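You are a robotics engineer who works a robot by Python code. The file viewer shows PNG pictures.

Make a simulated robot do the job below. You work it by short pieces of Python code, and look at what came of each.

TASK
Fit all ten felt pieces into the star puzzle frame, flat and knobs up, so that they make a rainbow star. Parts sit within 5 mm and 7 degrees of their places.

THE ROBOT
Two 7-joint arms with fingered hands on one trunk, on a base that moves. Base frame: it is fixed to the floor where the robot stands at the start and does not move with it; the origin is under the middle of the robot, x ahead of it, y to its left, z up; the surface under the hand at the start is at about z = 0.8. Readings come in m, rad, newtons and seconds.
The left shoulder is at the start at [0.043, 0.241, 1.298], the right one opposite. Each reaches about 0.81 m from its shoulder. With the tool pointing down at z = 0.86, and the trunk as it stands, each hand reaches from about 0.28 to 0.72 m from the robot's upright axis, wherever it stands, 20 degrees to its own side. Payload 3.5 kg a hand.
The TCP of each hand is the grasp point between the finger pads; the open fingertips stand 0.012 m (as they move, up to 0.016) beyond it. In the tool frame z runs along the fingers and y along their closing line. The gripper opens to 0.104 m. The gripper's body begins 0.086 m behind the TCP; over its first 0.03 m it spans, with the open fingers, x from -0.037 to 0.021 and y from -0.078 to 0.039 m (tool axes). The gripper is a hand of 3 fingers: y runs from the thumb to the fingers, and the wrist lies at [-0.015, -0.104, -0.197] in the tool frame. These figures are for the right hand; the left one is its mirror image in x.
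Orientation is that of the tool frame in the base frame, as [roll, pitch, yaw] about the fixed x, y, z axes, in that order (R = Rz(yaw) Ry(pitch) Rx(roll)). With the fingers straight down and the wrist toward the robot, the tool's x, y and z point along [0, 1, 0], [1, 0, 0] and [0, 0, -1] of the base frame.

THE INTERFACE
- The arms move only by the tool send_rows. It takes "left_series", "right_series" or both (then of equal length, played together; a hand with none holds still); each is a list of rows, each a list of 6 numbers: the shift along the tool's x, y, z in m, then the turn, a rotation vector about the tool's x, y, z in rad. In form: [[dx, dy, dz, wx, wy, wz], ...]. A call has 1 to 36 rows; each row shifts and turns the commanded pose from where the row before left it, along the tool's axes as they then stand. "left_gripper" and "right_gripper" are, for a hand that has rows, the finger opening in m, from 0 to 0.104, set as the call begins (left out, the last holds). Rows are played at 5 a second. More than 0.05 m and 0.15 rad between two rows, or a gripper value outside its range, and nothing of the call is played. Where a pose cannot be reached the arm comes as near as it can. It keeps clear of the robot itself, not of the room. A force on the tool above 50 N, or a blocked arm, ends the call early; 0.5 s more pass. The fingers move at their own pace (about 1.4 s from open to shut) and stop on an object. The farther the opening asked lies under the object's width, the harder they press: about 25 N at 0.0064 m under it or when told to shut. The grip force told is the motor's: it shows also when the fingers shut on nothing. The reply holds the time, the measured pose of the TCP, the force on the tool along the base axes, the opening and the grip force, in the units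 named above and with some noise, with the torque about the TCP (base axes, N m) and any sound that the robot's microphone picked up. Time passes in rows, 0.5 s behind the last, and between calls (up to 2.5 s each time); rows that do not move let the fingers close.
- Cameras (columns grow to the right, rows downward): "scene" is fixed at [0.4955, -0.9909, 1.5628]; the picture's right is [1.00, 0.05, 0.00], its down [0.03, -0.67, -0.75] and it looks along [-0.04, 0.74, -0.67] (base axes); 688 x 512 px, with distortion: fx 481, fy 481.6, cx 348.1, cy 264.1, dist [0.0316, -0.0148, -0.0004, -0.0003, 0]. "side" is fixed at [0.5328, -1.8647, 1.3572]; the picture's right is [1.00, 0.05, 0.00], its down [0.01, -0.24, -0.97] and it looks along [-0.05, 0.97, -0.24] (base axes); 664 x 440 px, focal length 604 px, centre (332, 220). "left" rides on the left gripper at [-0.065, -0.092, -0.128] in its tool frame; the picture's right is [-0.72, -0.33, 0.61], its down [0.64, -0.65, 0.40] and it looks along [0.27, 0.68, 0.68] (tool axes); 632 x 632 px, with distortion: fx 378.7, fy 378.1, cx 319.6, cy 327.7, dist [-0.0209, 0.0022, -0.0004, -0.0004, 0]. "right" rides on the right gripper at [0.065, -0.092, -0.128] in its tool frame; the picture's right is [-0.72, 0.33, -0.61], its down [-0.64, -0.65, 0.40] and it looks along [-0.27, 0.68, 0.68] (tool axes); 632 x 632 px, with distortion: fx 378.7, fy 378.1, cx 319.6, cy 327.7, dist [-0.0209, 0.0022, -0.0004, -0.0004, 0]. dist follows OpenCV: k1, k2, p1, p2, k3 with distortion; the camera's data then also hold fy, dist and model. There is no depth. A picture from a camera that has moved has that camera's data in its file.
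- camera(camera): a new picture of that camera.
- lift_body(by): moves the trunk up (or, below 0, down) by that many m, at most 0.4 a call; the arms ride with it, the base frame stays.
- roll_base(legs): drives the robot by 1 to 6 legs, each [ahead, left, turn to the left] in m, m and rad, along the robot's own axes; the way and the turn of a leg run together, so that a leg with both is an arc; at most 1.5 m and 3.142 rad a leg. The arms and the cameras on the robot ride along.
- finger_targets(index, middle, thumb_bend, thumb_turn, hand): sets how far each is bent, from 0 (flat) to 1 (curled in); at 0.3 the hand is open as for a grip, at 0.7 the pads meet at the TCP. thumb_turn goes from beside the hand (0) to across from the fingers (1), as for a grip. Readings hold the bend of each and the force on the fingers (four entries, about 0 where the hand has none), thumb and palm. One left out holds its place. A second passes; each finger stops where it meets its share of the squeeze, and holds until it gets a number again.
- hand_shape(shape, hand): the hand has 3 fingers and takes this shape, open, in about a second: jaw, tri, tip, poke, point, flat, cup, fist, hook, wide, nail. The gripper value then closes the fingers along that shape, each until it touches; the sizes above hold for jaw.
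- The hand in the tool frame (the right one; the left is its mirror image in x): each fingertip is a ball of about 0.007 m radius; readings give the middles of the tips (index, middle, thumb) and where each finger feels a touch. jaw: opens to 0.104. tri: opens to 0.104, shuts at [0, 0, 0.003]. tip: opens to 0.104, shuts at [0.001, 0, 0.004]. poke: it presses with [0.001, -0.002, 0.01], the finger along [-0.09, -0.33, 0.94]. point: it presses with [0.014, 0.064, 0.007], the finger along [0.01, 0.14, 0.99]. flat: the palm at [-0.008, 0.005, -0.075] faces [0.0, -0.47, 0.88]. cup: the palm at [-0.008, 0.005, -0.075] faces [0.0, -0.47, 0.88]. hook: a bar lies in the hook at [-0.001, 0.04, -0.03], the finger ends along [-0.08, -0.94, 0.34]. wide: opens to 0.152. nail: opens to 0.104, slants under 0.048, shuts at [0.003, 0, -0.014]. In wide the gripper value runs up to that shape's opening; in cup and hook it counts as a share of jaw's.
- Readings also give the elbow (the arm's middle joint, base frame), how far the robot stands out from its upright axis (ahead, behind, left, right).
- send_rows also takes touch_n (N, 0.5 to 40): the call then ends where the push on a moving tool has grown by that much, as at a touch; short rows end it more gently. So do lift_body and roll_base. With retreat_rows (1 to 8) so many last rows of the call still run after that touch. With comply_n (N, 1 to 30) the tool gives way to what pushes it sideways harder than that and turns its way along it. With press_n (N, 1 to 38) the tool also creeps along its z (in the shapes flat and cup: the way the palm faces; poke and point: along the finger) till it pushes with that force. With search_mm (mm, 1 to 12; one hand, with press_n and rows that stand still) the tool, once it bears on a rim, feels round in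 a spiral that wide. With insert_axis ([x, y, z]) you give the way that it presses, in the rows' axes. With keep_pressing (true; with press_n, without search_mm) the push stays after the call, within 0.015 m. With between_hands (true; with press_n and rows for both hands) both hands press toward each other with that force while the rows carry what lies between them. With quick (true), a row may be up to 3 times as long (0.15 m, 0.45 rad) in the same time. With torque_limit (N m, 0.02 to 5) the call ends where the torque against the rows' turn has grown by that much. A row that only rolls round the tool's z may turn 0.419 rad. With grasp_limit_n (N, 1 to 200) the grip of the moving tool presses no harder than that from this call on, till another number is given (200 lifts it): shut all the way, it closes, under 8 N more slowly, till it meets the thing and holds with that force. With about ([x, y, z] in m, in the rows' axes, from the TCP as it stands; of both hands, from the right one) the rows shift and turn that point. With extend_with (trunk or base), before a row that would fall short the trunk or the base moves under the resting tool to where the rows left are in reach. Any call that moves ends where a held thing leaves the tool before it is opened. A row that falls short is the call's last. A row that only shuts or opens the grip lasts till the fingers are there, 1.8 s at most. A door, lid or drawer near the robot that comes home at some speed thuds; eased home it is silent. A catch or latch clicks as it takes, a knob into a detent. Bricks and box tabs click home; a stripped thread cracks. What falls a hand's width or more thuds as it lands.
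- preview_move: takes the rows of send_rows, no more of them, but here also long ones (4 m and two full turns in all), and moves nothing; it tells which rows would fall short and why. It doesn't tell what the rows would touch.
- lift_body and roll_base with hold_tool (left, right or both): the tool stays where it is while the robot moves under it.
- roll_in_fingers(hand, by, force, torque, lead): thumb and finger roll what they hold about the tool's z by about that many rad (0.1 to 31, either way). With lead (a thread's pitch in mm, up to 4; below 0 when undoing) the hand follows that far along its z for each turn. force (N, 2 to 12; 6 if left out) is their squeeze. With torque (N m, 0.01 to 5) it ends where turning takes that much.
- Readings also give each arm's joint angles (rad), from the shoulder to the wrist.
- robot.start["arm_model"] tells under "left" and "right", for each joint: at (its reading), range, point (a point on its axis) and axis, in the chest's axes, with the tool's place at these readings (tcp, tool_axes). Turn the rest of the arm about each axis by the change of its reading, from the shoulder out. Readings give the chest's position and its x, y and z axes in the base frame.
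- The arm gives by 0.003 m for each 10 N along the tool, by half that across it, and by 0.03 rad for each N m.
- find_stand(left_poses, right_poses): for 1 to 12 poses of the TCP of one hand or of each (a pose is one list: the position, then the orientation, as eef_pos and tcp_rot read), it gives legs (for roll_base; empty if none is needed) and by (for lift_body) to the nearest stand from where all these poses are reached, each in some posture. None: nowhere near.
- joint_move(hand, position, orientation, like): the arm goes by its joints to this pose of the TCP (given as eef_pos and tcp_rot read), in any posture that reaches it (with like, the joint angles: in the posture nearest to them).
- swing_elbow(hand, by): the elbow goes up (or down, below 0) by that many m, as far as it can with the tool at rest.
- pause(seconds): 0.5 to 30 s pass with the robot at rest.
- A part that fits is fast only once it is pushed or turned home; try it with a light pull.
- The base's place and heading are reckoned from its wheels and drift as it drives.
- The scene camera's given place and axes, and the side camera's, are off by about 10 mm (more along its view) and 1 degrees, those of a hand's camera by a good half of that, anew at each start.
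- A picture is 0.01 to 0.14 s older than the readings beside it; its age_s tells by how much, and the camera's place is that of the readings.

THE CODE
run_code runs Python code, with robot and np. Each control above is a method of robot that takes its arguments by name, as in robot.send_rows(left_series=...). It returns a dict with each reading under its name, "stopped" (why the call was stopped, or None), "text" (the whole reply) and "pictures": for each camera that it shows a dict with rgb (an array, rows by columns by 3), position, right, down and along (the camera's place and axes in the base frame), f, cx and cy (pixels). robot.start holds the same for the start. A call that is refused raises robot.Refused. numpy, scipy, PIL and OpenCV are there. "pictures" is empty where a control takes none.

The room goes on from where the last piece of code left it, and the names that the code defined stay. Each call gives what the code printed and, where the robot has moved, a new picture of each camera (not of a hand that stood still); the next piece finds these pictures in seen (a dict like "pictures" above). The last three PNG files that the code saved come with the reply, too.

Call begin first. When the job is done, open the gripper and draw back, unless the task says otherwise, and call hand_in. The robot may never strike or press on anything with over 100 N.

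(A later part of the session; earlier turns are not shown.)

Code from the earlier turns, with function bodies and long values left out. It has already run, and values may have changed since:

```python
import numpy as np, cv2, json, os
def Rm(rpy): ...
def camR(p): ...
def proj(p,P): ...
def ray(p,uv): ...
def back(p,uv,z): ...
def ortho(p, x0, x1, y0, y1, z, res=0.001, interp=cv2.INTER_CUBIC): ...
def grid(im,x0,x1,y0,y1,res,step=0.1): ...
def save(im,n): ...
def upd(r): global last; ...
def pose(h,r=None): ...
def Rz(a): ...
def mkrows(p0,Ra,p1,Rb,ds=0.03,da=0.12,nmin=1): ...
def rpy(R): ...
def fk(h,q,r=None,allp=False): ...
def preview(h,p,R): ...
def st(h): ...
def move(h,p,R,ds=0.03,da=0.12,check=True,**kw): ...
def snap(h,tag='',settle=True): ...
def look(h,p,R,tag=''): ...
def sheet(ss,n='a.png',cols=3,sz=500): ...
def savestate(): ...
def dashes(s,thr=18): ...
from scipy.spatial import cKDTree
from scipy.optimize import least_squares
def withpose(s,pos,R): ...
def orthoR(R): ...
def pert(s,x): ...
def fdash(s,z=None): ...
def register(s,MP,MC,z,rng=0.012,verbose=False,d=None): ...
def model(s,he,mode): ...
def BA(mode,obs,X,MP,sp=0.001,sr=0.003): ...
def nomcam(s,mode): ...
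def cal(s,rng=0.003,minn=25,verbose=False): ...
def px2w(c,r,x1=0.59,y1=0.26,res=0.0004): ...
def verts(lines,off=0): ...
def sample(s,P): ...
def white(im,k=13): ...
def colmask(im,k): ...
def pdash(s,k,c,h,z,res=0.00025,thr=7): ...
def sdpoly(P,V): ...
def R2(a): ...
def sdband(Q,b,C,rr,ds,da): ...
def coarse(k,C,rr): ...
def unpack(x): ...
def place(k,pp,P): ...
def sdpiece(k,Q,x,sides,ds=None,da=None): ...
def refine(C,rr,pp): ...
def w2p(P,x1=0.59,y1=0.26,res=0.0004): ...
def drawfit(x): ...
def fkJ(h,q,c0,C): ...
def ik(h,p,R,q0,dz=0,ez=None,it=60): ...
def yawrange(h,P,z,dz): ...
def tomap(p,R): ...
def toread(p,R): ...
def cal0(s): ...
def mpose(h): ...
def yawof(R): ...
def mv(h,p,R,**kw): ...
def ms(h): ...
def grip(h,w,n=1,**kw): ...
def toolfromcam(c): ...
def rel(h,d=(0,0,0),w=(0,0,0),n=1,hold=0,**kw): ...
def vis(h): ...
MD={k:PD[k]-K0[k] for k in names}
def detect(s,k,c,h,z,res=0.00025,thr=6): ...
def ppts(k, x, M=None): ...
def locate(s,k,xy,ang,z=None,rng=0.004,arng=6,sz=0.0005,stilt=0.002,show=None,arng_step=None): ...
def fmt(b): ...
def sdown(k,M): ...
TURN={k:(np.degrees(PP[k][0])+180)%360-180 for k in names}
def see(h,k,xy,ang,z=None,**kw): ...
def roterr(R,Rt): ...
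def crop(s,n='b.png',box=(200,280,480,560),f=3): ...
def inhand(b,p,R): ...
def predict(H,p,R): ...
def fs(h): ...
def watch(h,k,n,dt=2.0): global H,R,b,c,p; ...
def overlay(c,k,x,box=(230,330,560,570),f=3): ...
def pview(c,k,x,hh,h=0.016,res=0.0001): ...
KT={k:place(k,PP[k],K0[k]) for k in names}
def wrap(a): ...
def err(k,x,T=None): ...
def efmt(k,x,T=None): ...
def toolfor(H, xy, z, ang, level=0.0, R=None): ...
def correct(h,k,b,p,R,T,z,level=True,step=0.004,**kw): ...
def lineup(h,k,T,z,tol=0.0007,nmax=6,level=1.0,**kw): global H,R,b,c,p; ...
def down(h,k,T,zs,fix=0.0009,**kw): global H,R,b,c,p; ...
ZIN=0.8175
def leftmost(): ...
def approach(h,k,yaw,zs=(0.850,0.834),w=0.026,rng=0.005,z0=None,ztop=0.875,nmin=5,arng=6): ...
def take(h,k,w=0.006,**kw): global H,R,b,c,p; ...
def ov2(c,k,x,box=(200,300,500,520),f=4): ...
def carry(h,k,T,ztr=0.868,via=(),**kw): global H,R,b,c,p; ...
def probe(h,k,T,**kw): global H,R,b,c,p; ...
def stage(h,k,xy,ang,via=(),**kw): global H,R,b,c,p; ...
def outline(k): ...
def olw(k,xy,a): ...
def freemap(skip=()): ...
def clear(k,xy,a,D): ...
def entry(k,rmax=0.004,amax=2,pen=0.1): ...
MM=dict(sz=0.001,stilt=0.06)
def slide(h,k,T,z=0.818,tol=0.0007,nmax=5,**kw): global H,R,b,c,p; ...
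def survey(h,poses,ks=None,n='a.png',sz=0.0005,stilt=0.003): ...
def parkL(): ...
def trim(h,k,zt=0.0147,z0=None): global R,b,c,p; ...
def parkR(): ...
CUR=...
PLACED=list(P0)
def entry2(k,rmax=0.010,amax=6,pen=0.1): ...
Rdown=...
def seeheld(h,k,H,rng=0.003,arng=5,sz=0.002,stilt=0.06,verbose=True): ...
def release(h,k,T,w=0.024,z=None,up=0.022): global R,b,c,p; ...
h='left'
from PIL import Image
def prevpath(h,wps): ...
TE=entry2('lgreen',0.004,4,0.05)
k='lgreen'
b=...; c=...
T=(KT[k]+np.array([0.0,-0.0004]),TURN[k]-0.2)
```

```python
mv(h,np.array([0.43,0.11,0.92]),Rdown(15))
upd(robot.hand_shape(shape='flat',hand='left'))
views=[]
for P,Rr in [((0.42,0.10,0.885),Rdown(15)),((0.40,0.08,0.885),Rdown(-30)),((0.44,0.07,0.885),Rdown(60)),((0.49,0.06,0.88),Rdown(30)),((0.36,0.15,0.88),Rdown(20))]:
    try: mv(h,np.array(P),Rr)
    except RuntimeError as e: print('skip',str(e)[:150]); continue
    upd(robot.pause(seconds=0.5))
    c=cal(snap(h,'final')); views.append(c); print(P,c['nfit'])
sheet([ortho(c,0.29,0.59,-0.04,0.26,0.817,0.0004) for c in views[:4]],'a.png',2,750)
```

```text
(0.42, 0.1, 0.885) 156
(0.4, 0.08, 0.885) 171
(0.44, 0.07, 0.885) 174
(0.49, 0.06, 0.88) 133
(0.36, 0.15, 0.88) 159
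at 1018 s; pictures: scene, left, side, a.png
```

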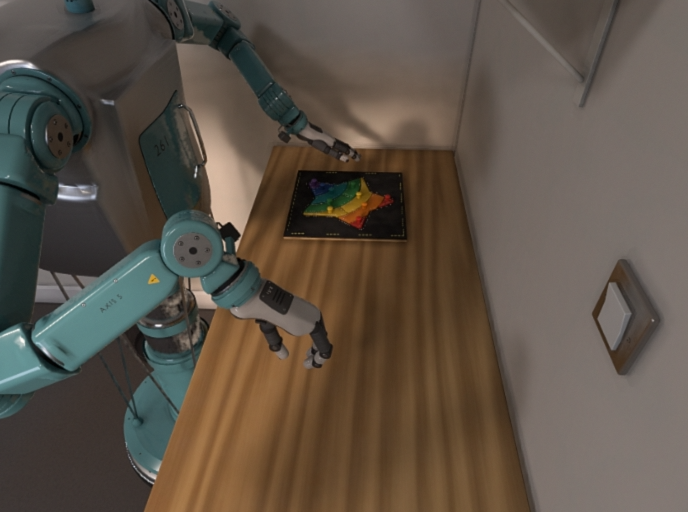

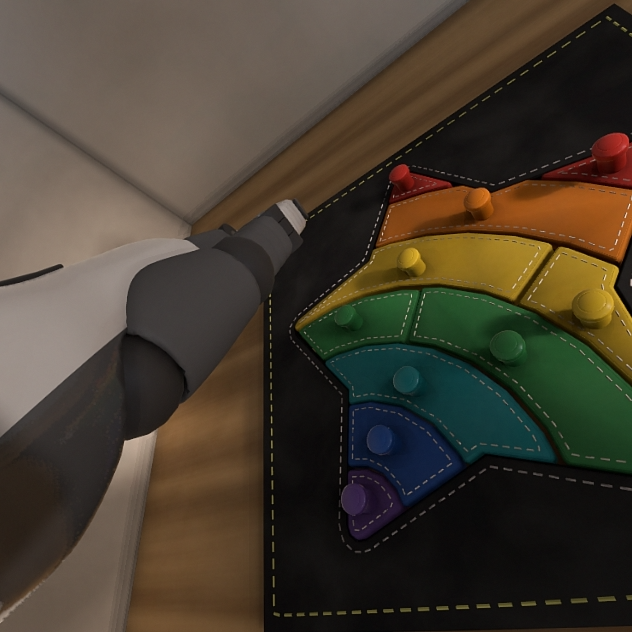

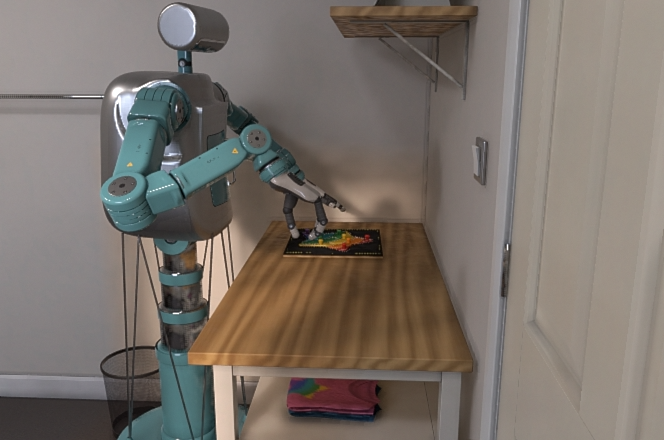

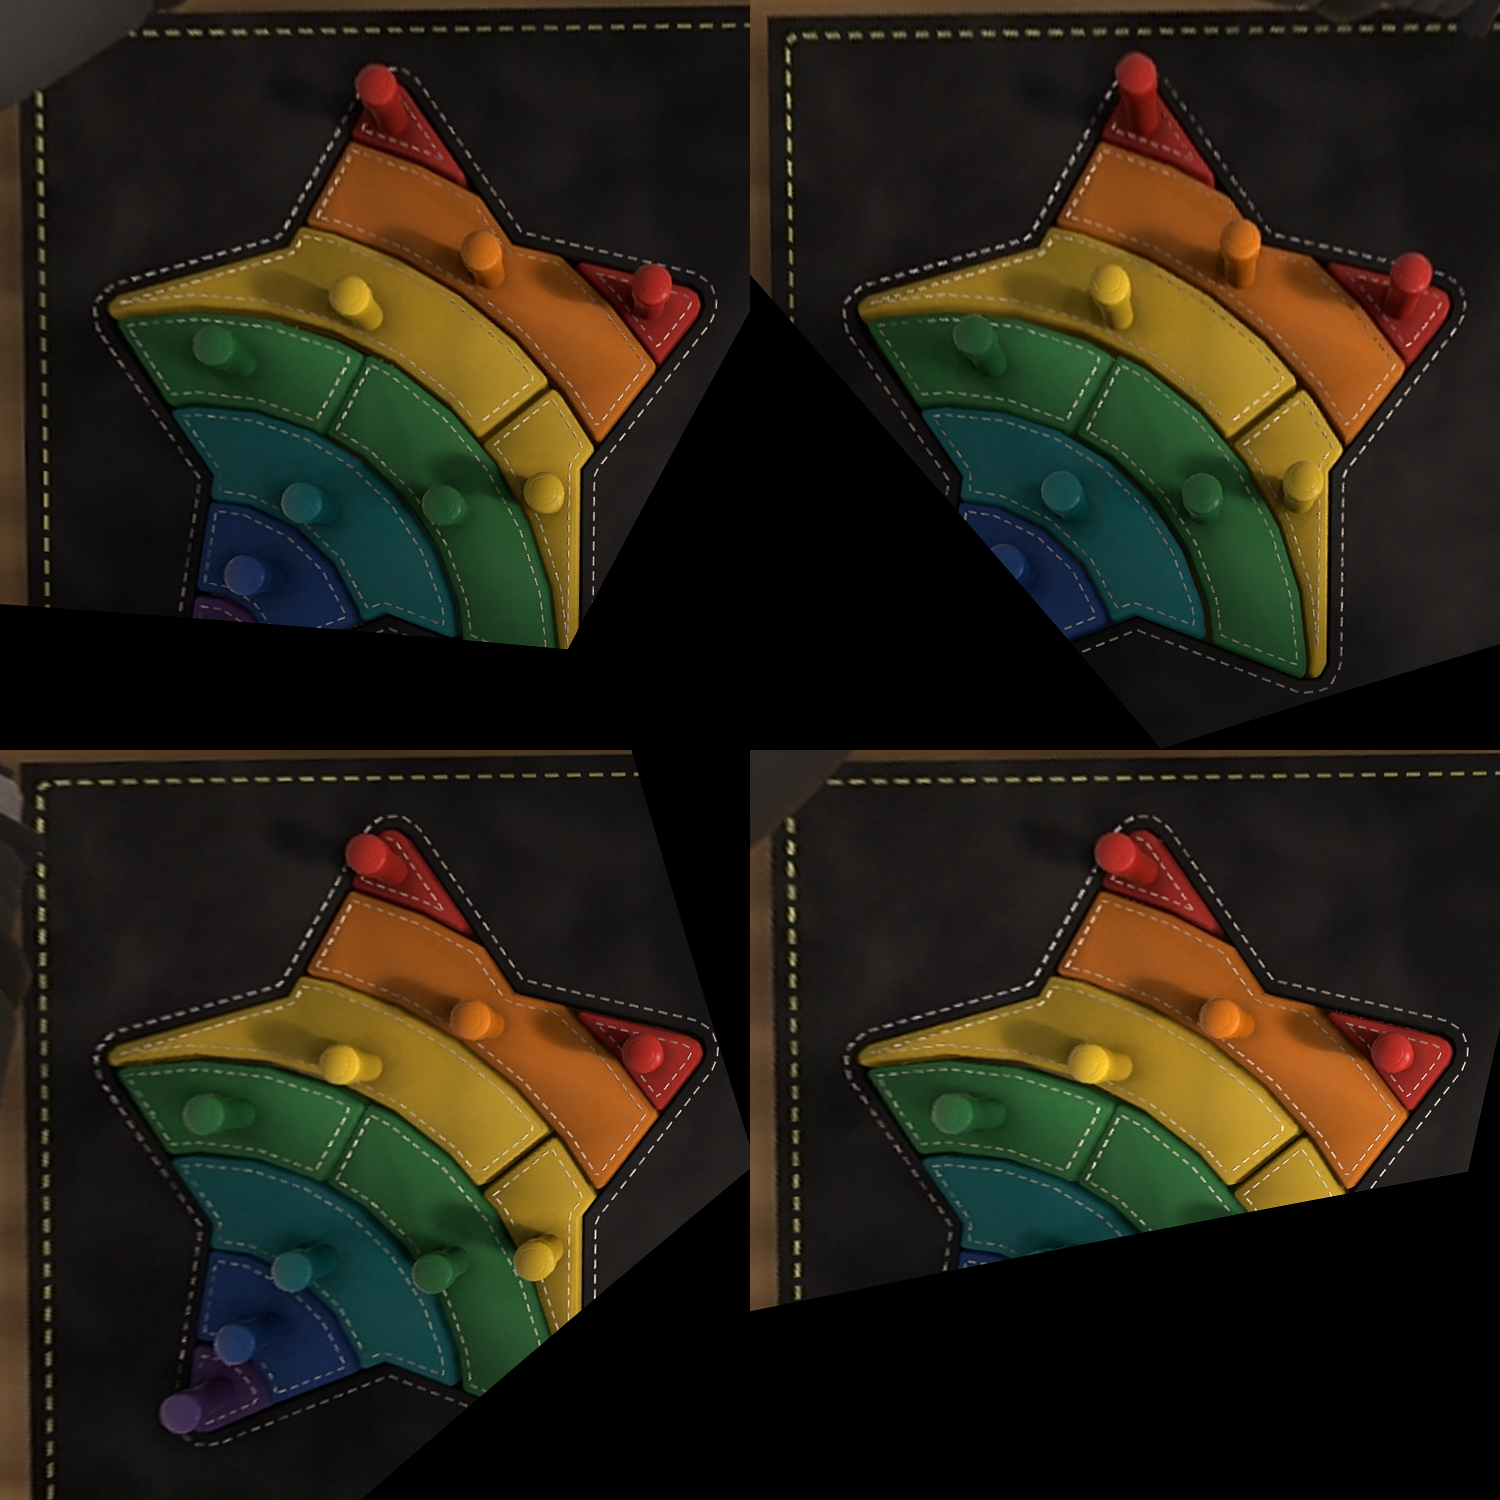

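```python
for kk in PLACED:
    obs=[]; xs=[]
    for c in views:
        try: bb=locate(c,kk,*CUR[kk],ZIN,rng=0.003,arng=4,sz=0.001,stilt=0.02)
        except Exception as e: bb=None
        if bb and bb['n']>=max(7,0.4*len(MD[kk])):
            dd,j=cKDTree(bb['D']).query(bb['Q']); ok=dd<0.0008; obs.append((c,ok,bb['uv'][j[ok]])); xs.append(bb['x'])
    if not obs: print(kk,'none'); continue
    f=least_squares(lambda x:np.concatenate([(proj(c,ppts(kk,x)[ok])-uv).ravel()/0.35 for c,ok,uv in obs]),np.mean(xs,0),loss='soft_l1',x_scale=[1e-3]*3+[1e-2]*3)
    z=ppts(kk,f.x)[:,2]*1000
    print(efmt(kk,f.x,(KT[kk],TURN[kk])),'views',len(obs),'z range %.1f..%.1f'%(z.min(),z.max()))
```

```text
[orange off [ 0.27 -0.23] mm 0.02 deg max 0.38 z 817.2 tilt [0.1 0.2]] views 5 z range 817.1..817.3
[redL off [0.41 0.57] mm 2.14 deg max 1.10 z 817.1 tilt [0.7 1.7]] views 5 z range 816.9..817.3
[purple off [-0.38  0.58] mm 1.76 deg max 1.15 z 817.2 tilt [-0.3  0.4]] views 2 z range 817.1..817.3
[blue off [-0.06  0.85] mm -0.36 deg max 1.02 z 817.1 tilt [-0.2  0.2]] views 4 z range 817.0..817.3
[teal off [-0.54  0.55] mm -0.05 deg max 0.83 z 817.2 tilt [ 0.1 -0.2]] views 5 z range 817.0..817.4
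[ybig off [0.84 0.4 ] mm 0.25 deg max 1.16 z 817.3 tilt [-0.1  0. ]] views 5 z range 817.2..817.4
[redR off [-0.32  0.21] mm -1.03 deg max 0.64 z 817.0 tilt [-0.5  0.6]] views 5 z range 816.7..817.2
[ysmall off [-0.5  -0.41] mm -0.05 deg max 0.67 z 817.2 tilt [-0.4  0.1]] views 4 z range 817.1..817.4
[green off [-0.82 -0.92] mm -0.31 deg max 1.38 z 817.2 tilt [ 0.1 -0.2]] views 4 z range 817.0..817.5
[lgreen off [-0.68 -0.76] mm -1.55 deg max 2.00 z 817.1 tilt [-0.3  0. ]] views 5 z range 816.8..817.3
at 1018 s; pictures: none, as the robot has not moved
```

```python
mv(h,np.array([0.37,0.10,0.99]),Rdown(10))
upd(robot.hand_shape(shape='jaw',hand='left')); upd(robot.hand_shape(shape='jaw',hand='right'))
try: mv(h,np.array([0.36,0.06,1.03]),Rdown(0),left_gripper=0.10)
except RuntimeError as e: print(e); grip(h,0.10,n=3)
grip('right',0.10,n=3)
upd(robot.pause(seconds=2)); print(ms('left')); print(ms('right'))
c=cal(snap('left','end')); Image.fromarray(ortho(c,0.27,0.61,-0.06,0.28,0.817,0.0004)).save('a.png')
```

```text
left hand would fall short: row 1, 2 (row 1: joint 4 at its end (1 is at the shoulder); short by 0.005 m and 0.017 rad; the last pose is in reach with the trunk moved by 0.05 m; with extend_with the robot looks for a place from which the rows are in reach)
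left fingertips at the last pose, as now bent (base frame): [[0.419, 0.053, 1.028], [0.42, 0.07, 1.027], [0.302, 0.059, 1.03]]
left p=[370.2  99.6 988.1] yaw=10.07 z-axis=[ 0.002 -0.004] F=[-0.9, 1.0, 0.7] w=0.0969 g=0.0 el=[0.1  0.32 1.21] q=[ 0.54  1.36 -0.82  2.47  0.56 -1.31  1.32]
right p=[ 398.3 -580.5 1018.9] yaw=-9.99 z-axis=[0.004 0.   ] F=[0.3, 0.2, -0.4] w=0.0992 g=0.1 el=[ 0.07 -0.7   1.11] q=[ 0.    0.98  0.14  2.32  0.71 -1.5   0.68]
at 1026 s; pictures: scene, right, left, side, a.png
```

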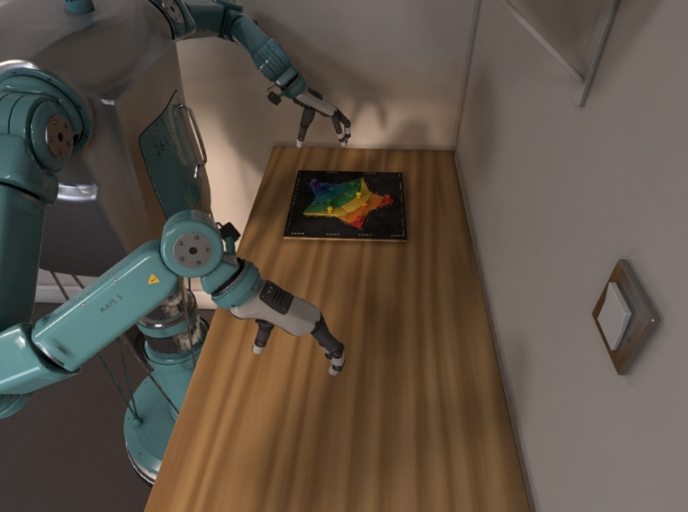

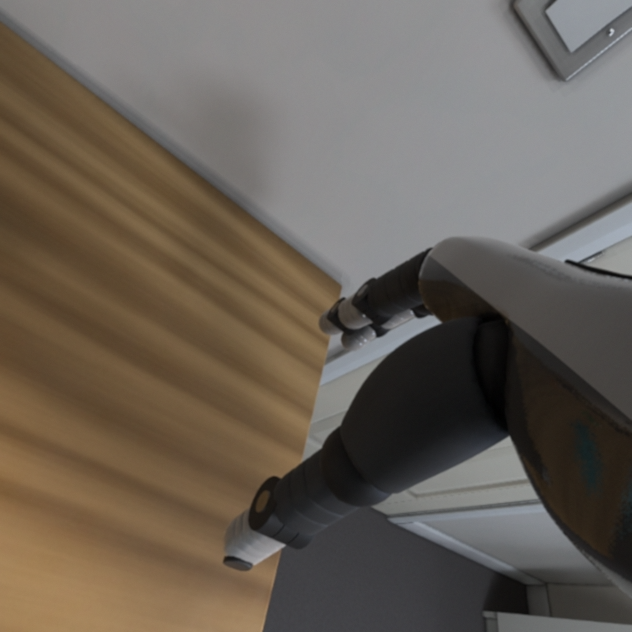

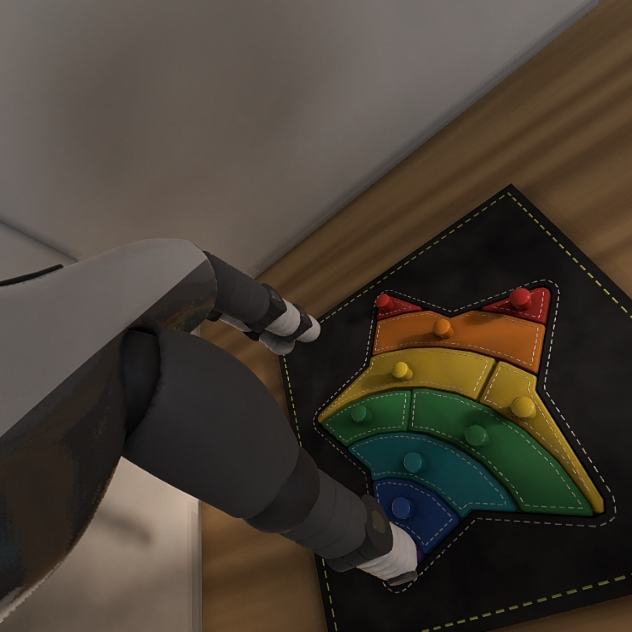

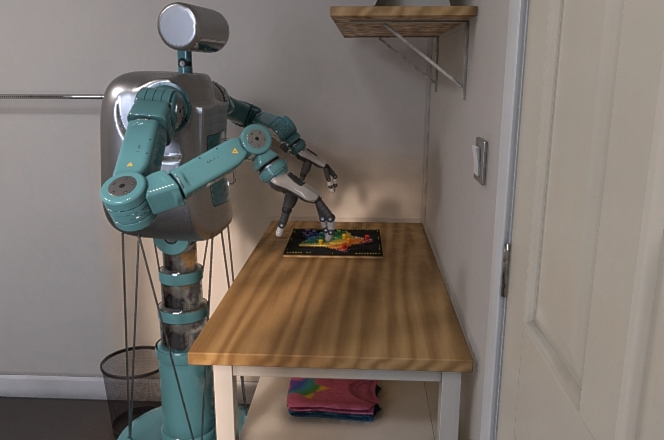

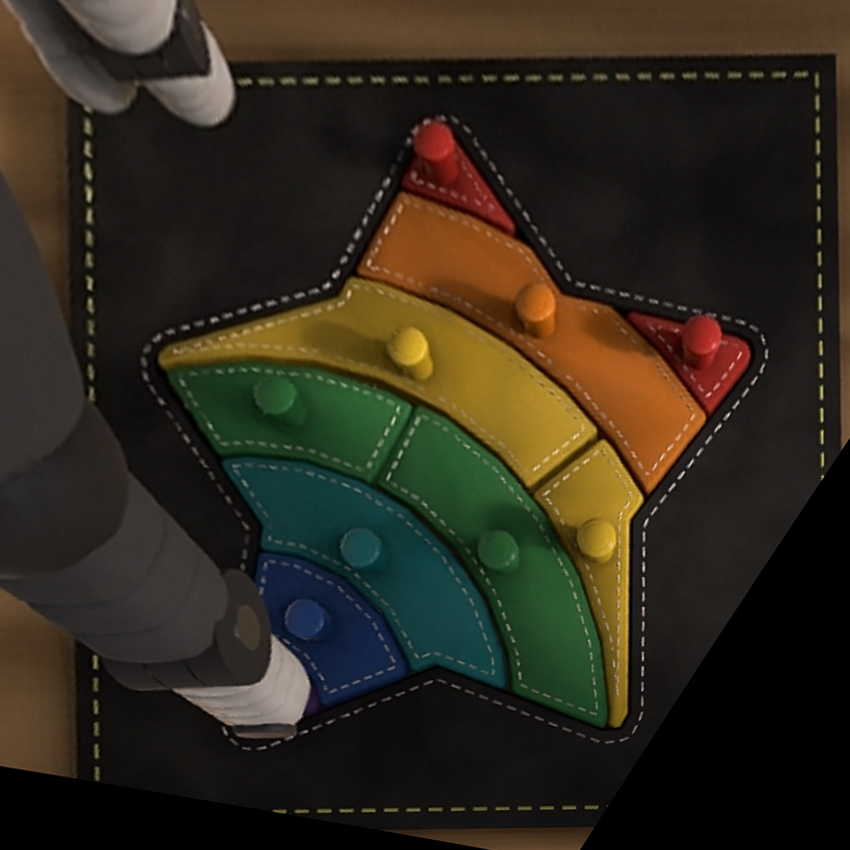

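```python
r=upd(robot.lift_body(by=0.08)); print(r['stopped']); upd(robot.pause(seconds=1)); print(ms('left')); print(ms('right'))
```

```text
None
left p=[ 370.5  101.6 1069.7] yaw=10.07 z-axis=[ 0.002 -0.004] F=[-0.2, -1.0, -0.1] w=0.0969 g=0.1 el=[0.09 0.31 1.26] q=[ 0.35  1.26 -0.59  2.42  0.58 -1.37  1.2 ]
right p=[ 398.9 -580.2 1098.7] yaw=-9.99 z-axis=[0.004 0.   ] F=[0.4, -0.1, 0.5] w=0.0992 g=0.1 el=[ 0.07 -0.7   1.19] q=[ 0.04  0.96  0.09  2.28  0.7  -1.52  0.66]
at 1029 s; pictures: scene, right, left, side
```

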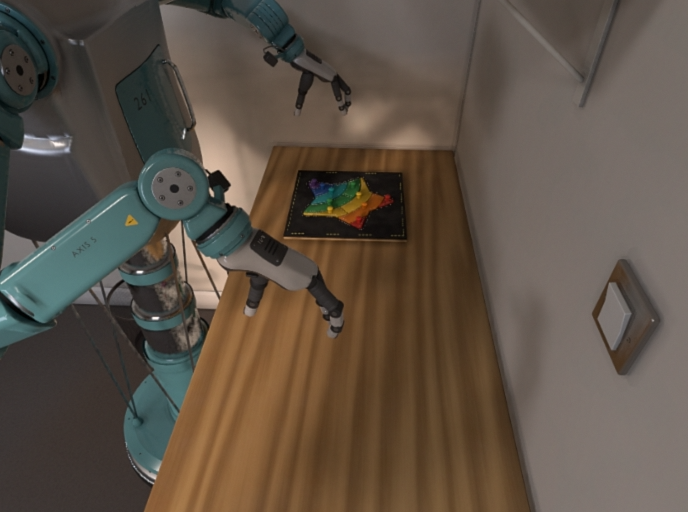

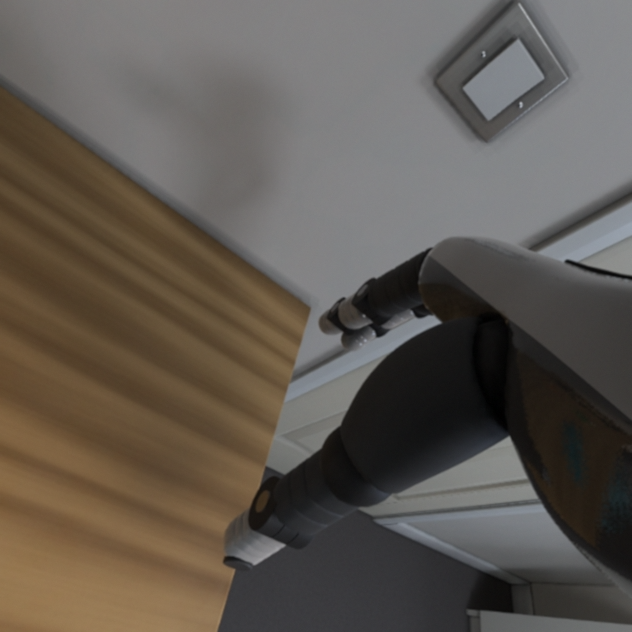

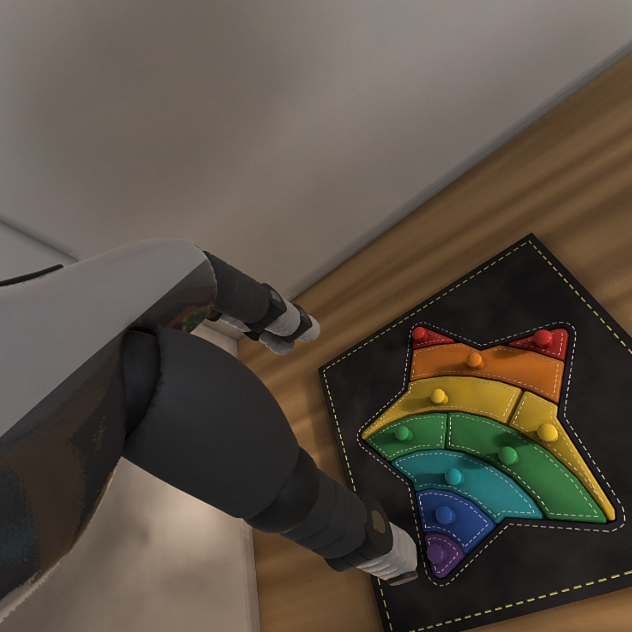

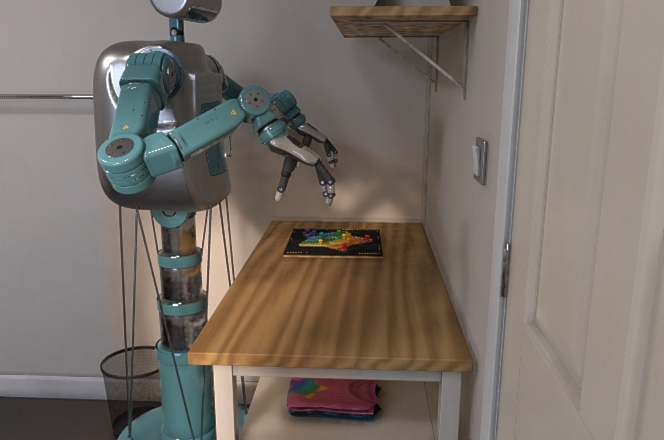

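Request:
hand_in()

```text
Handed in.
```

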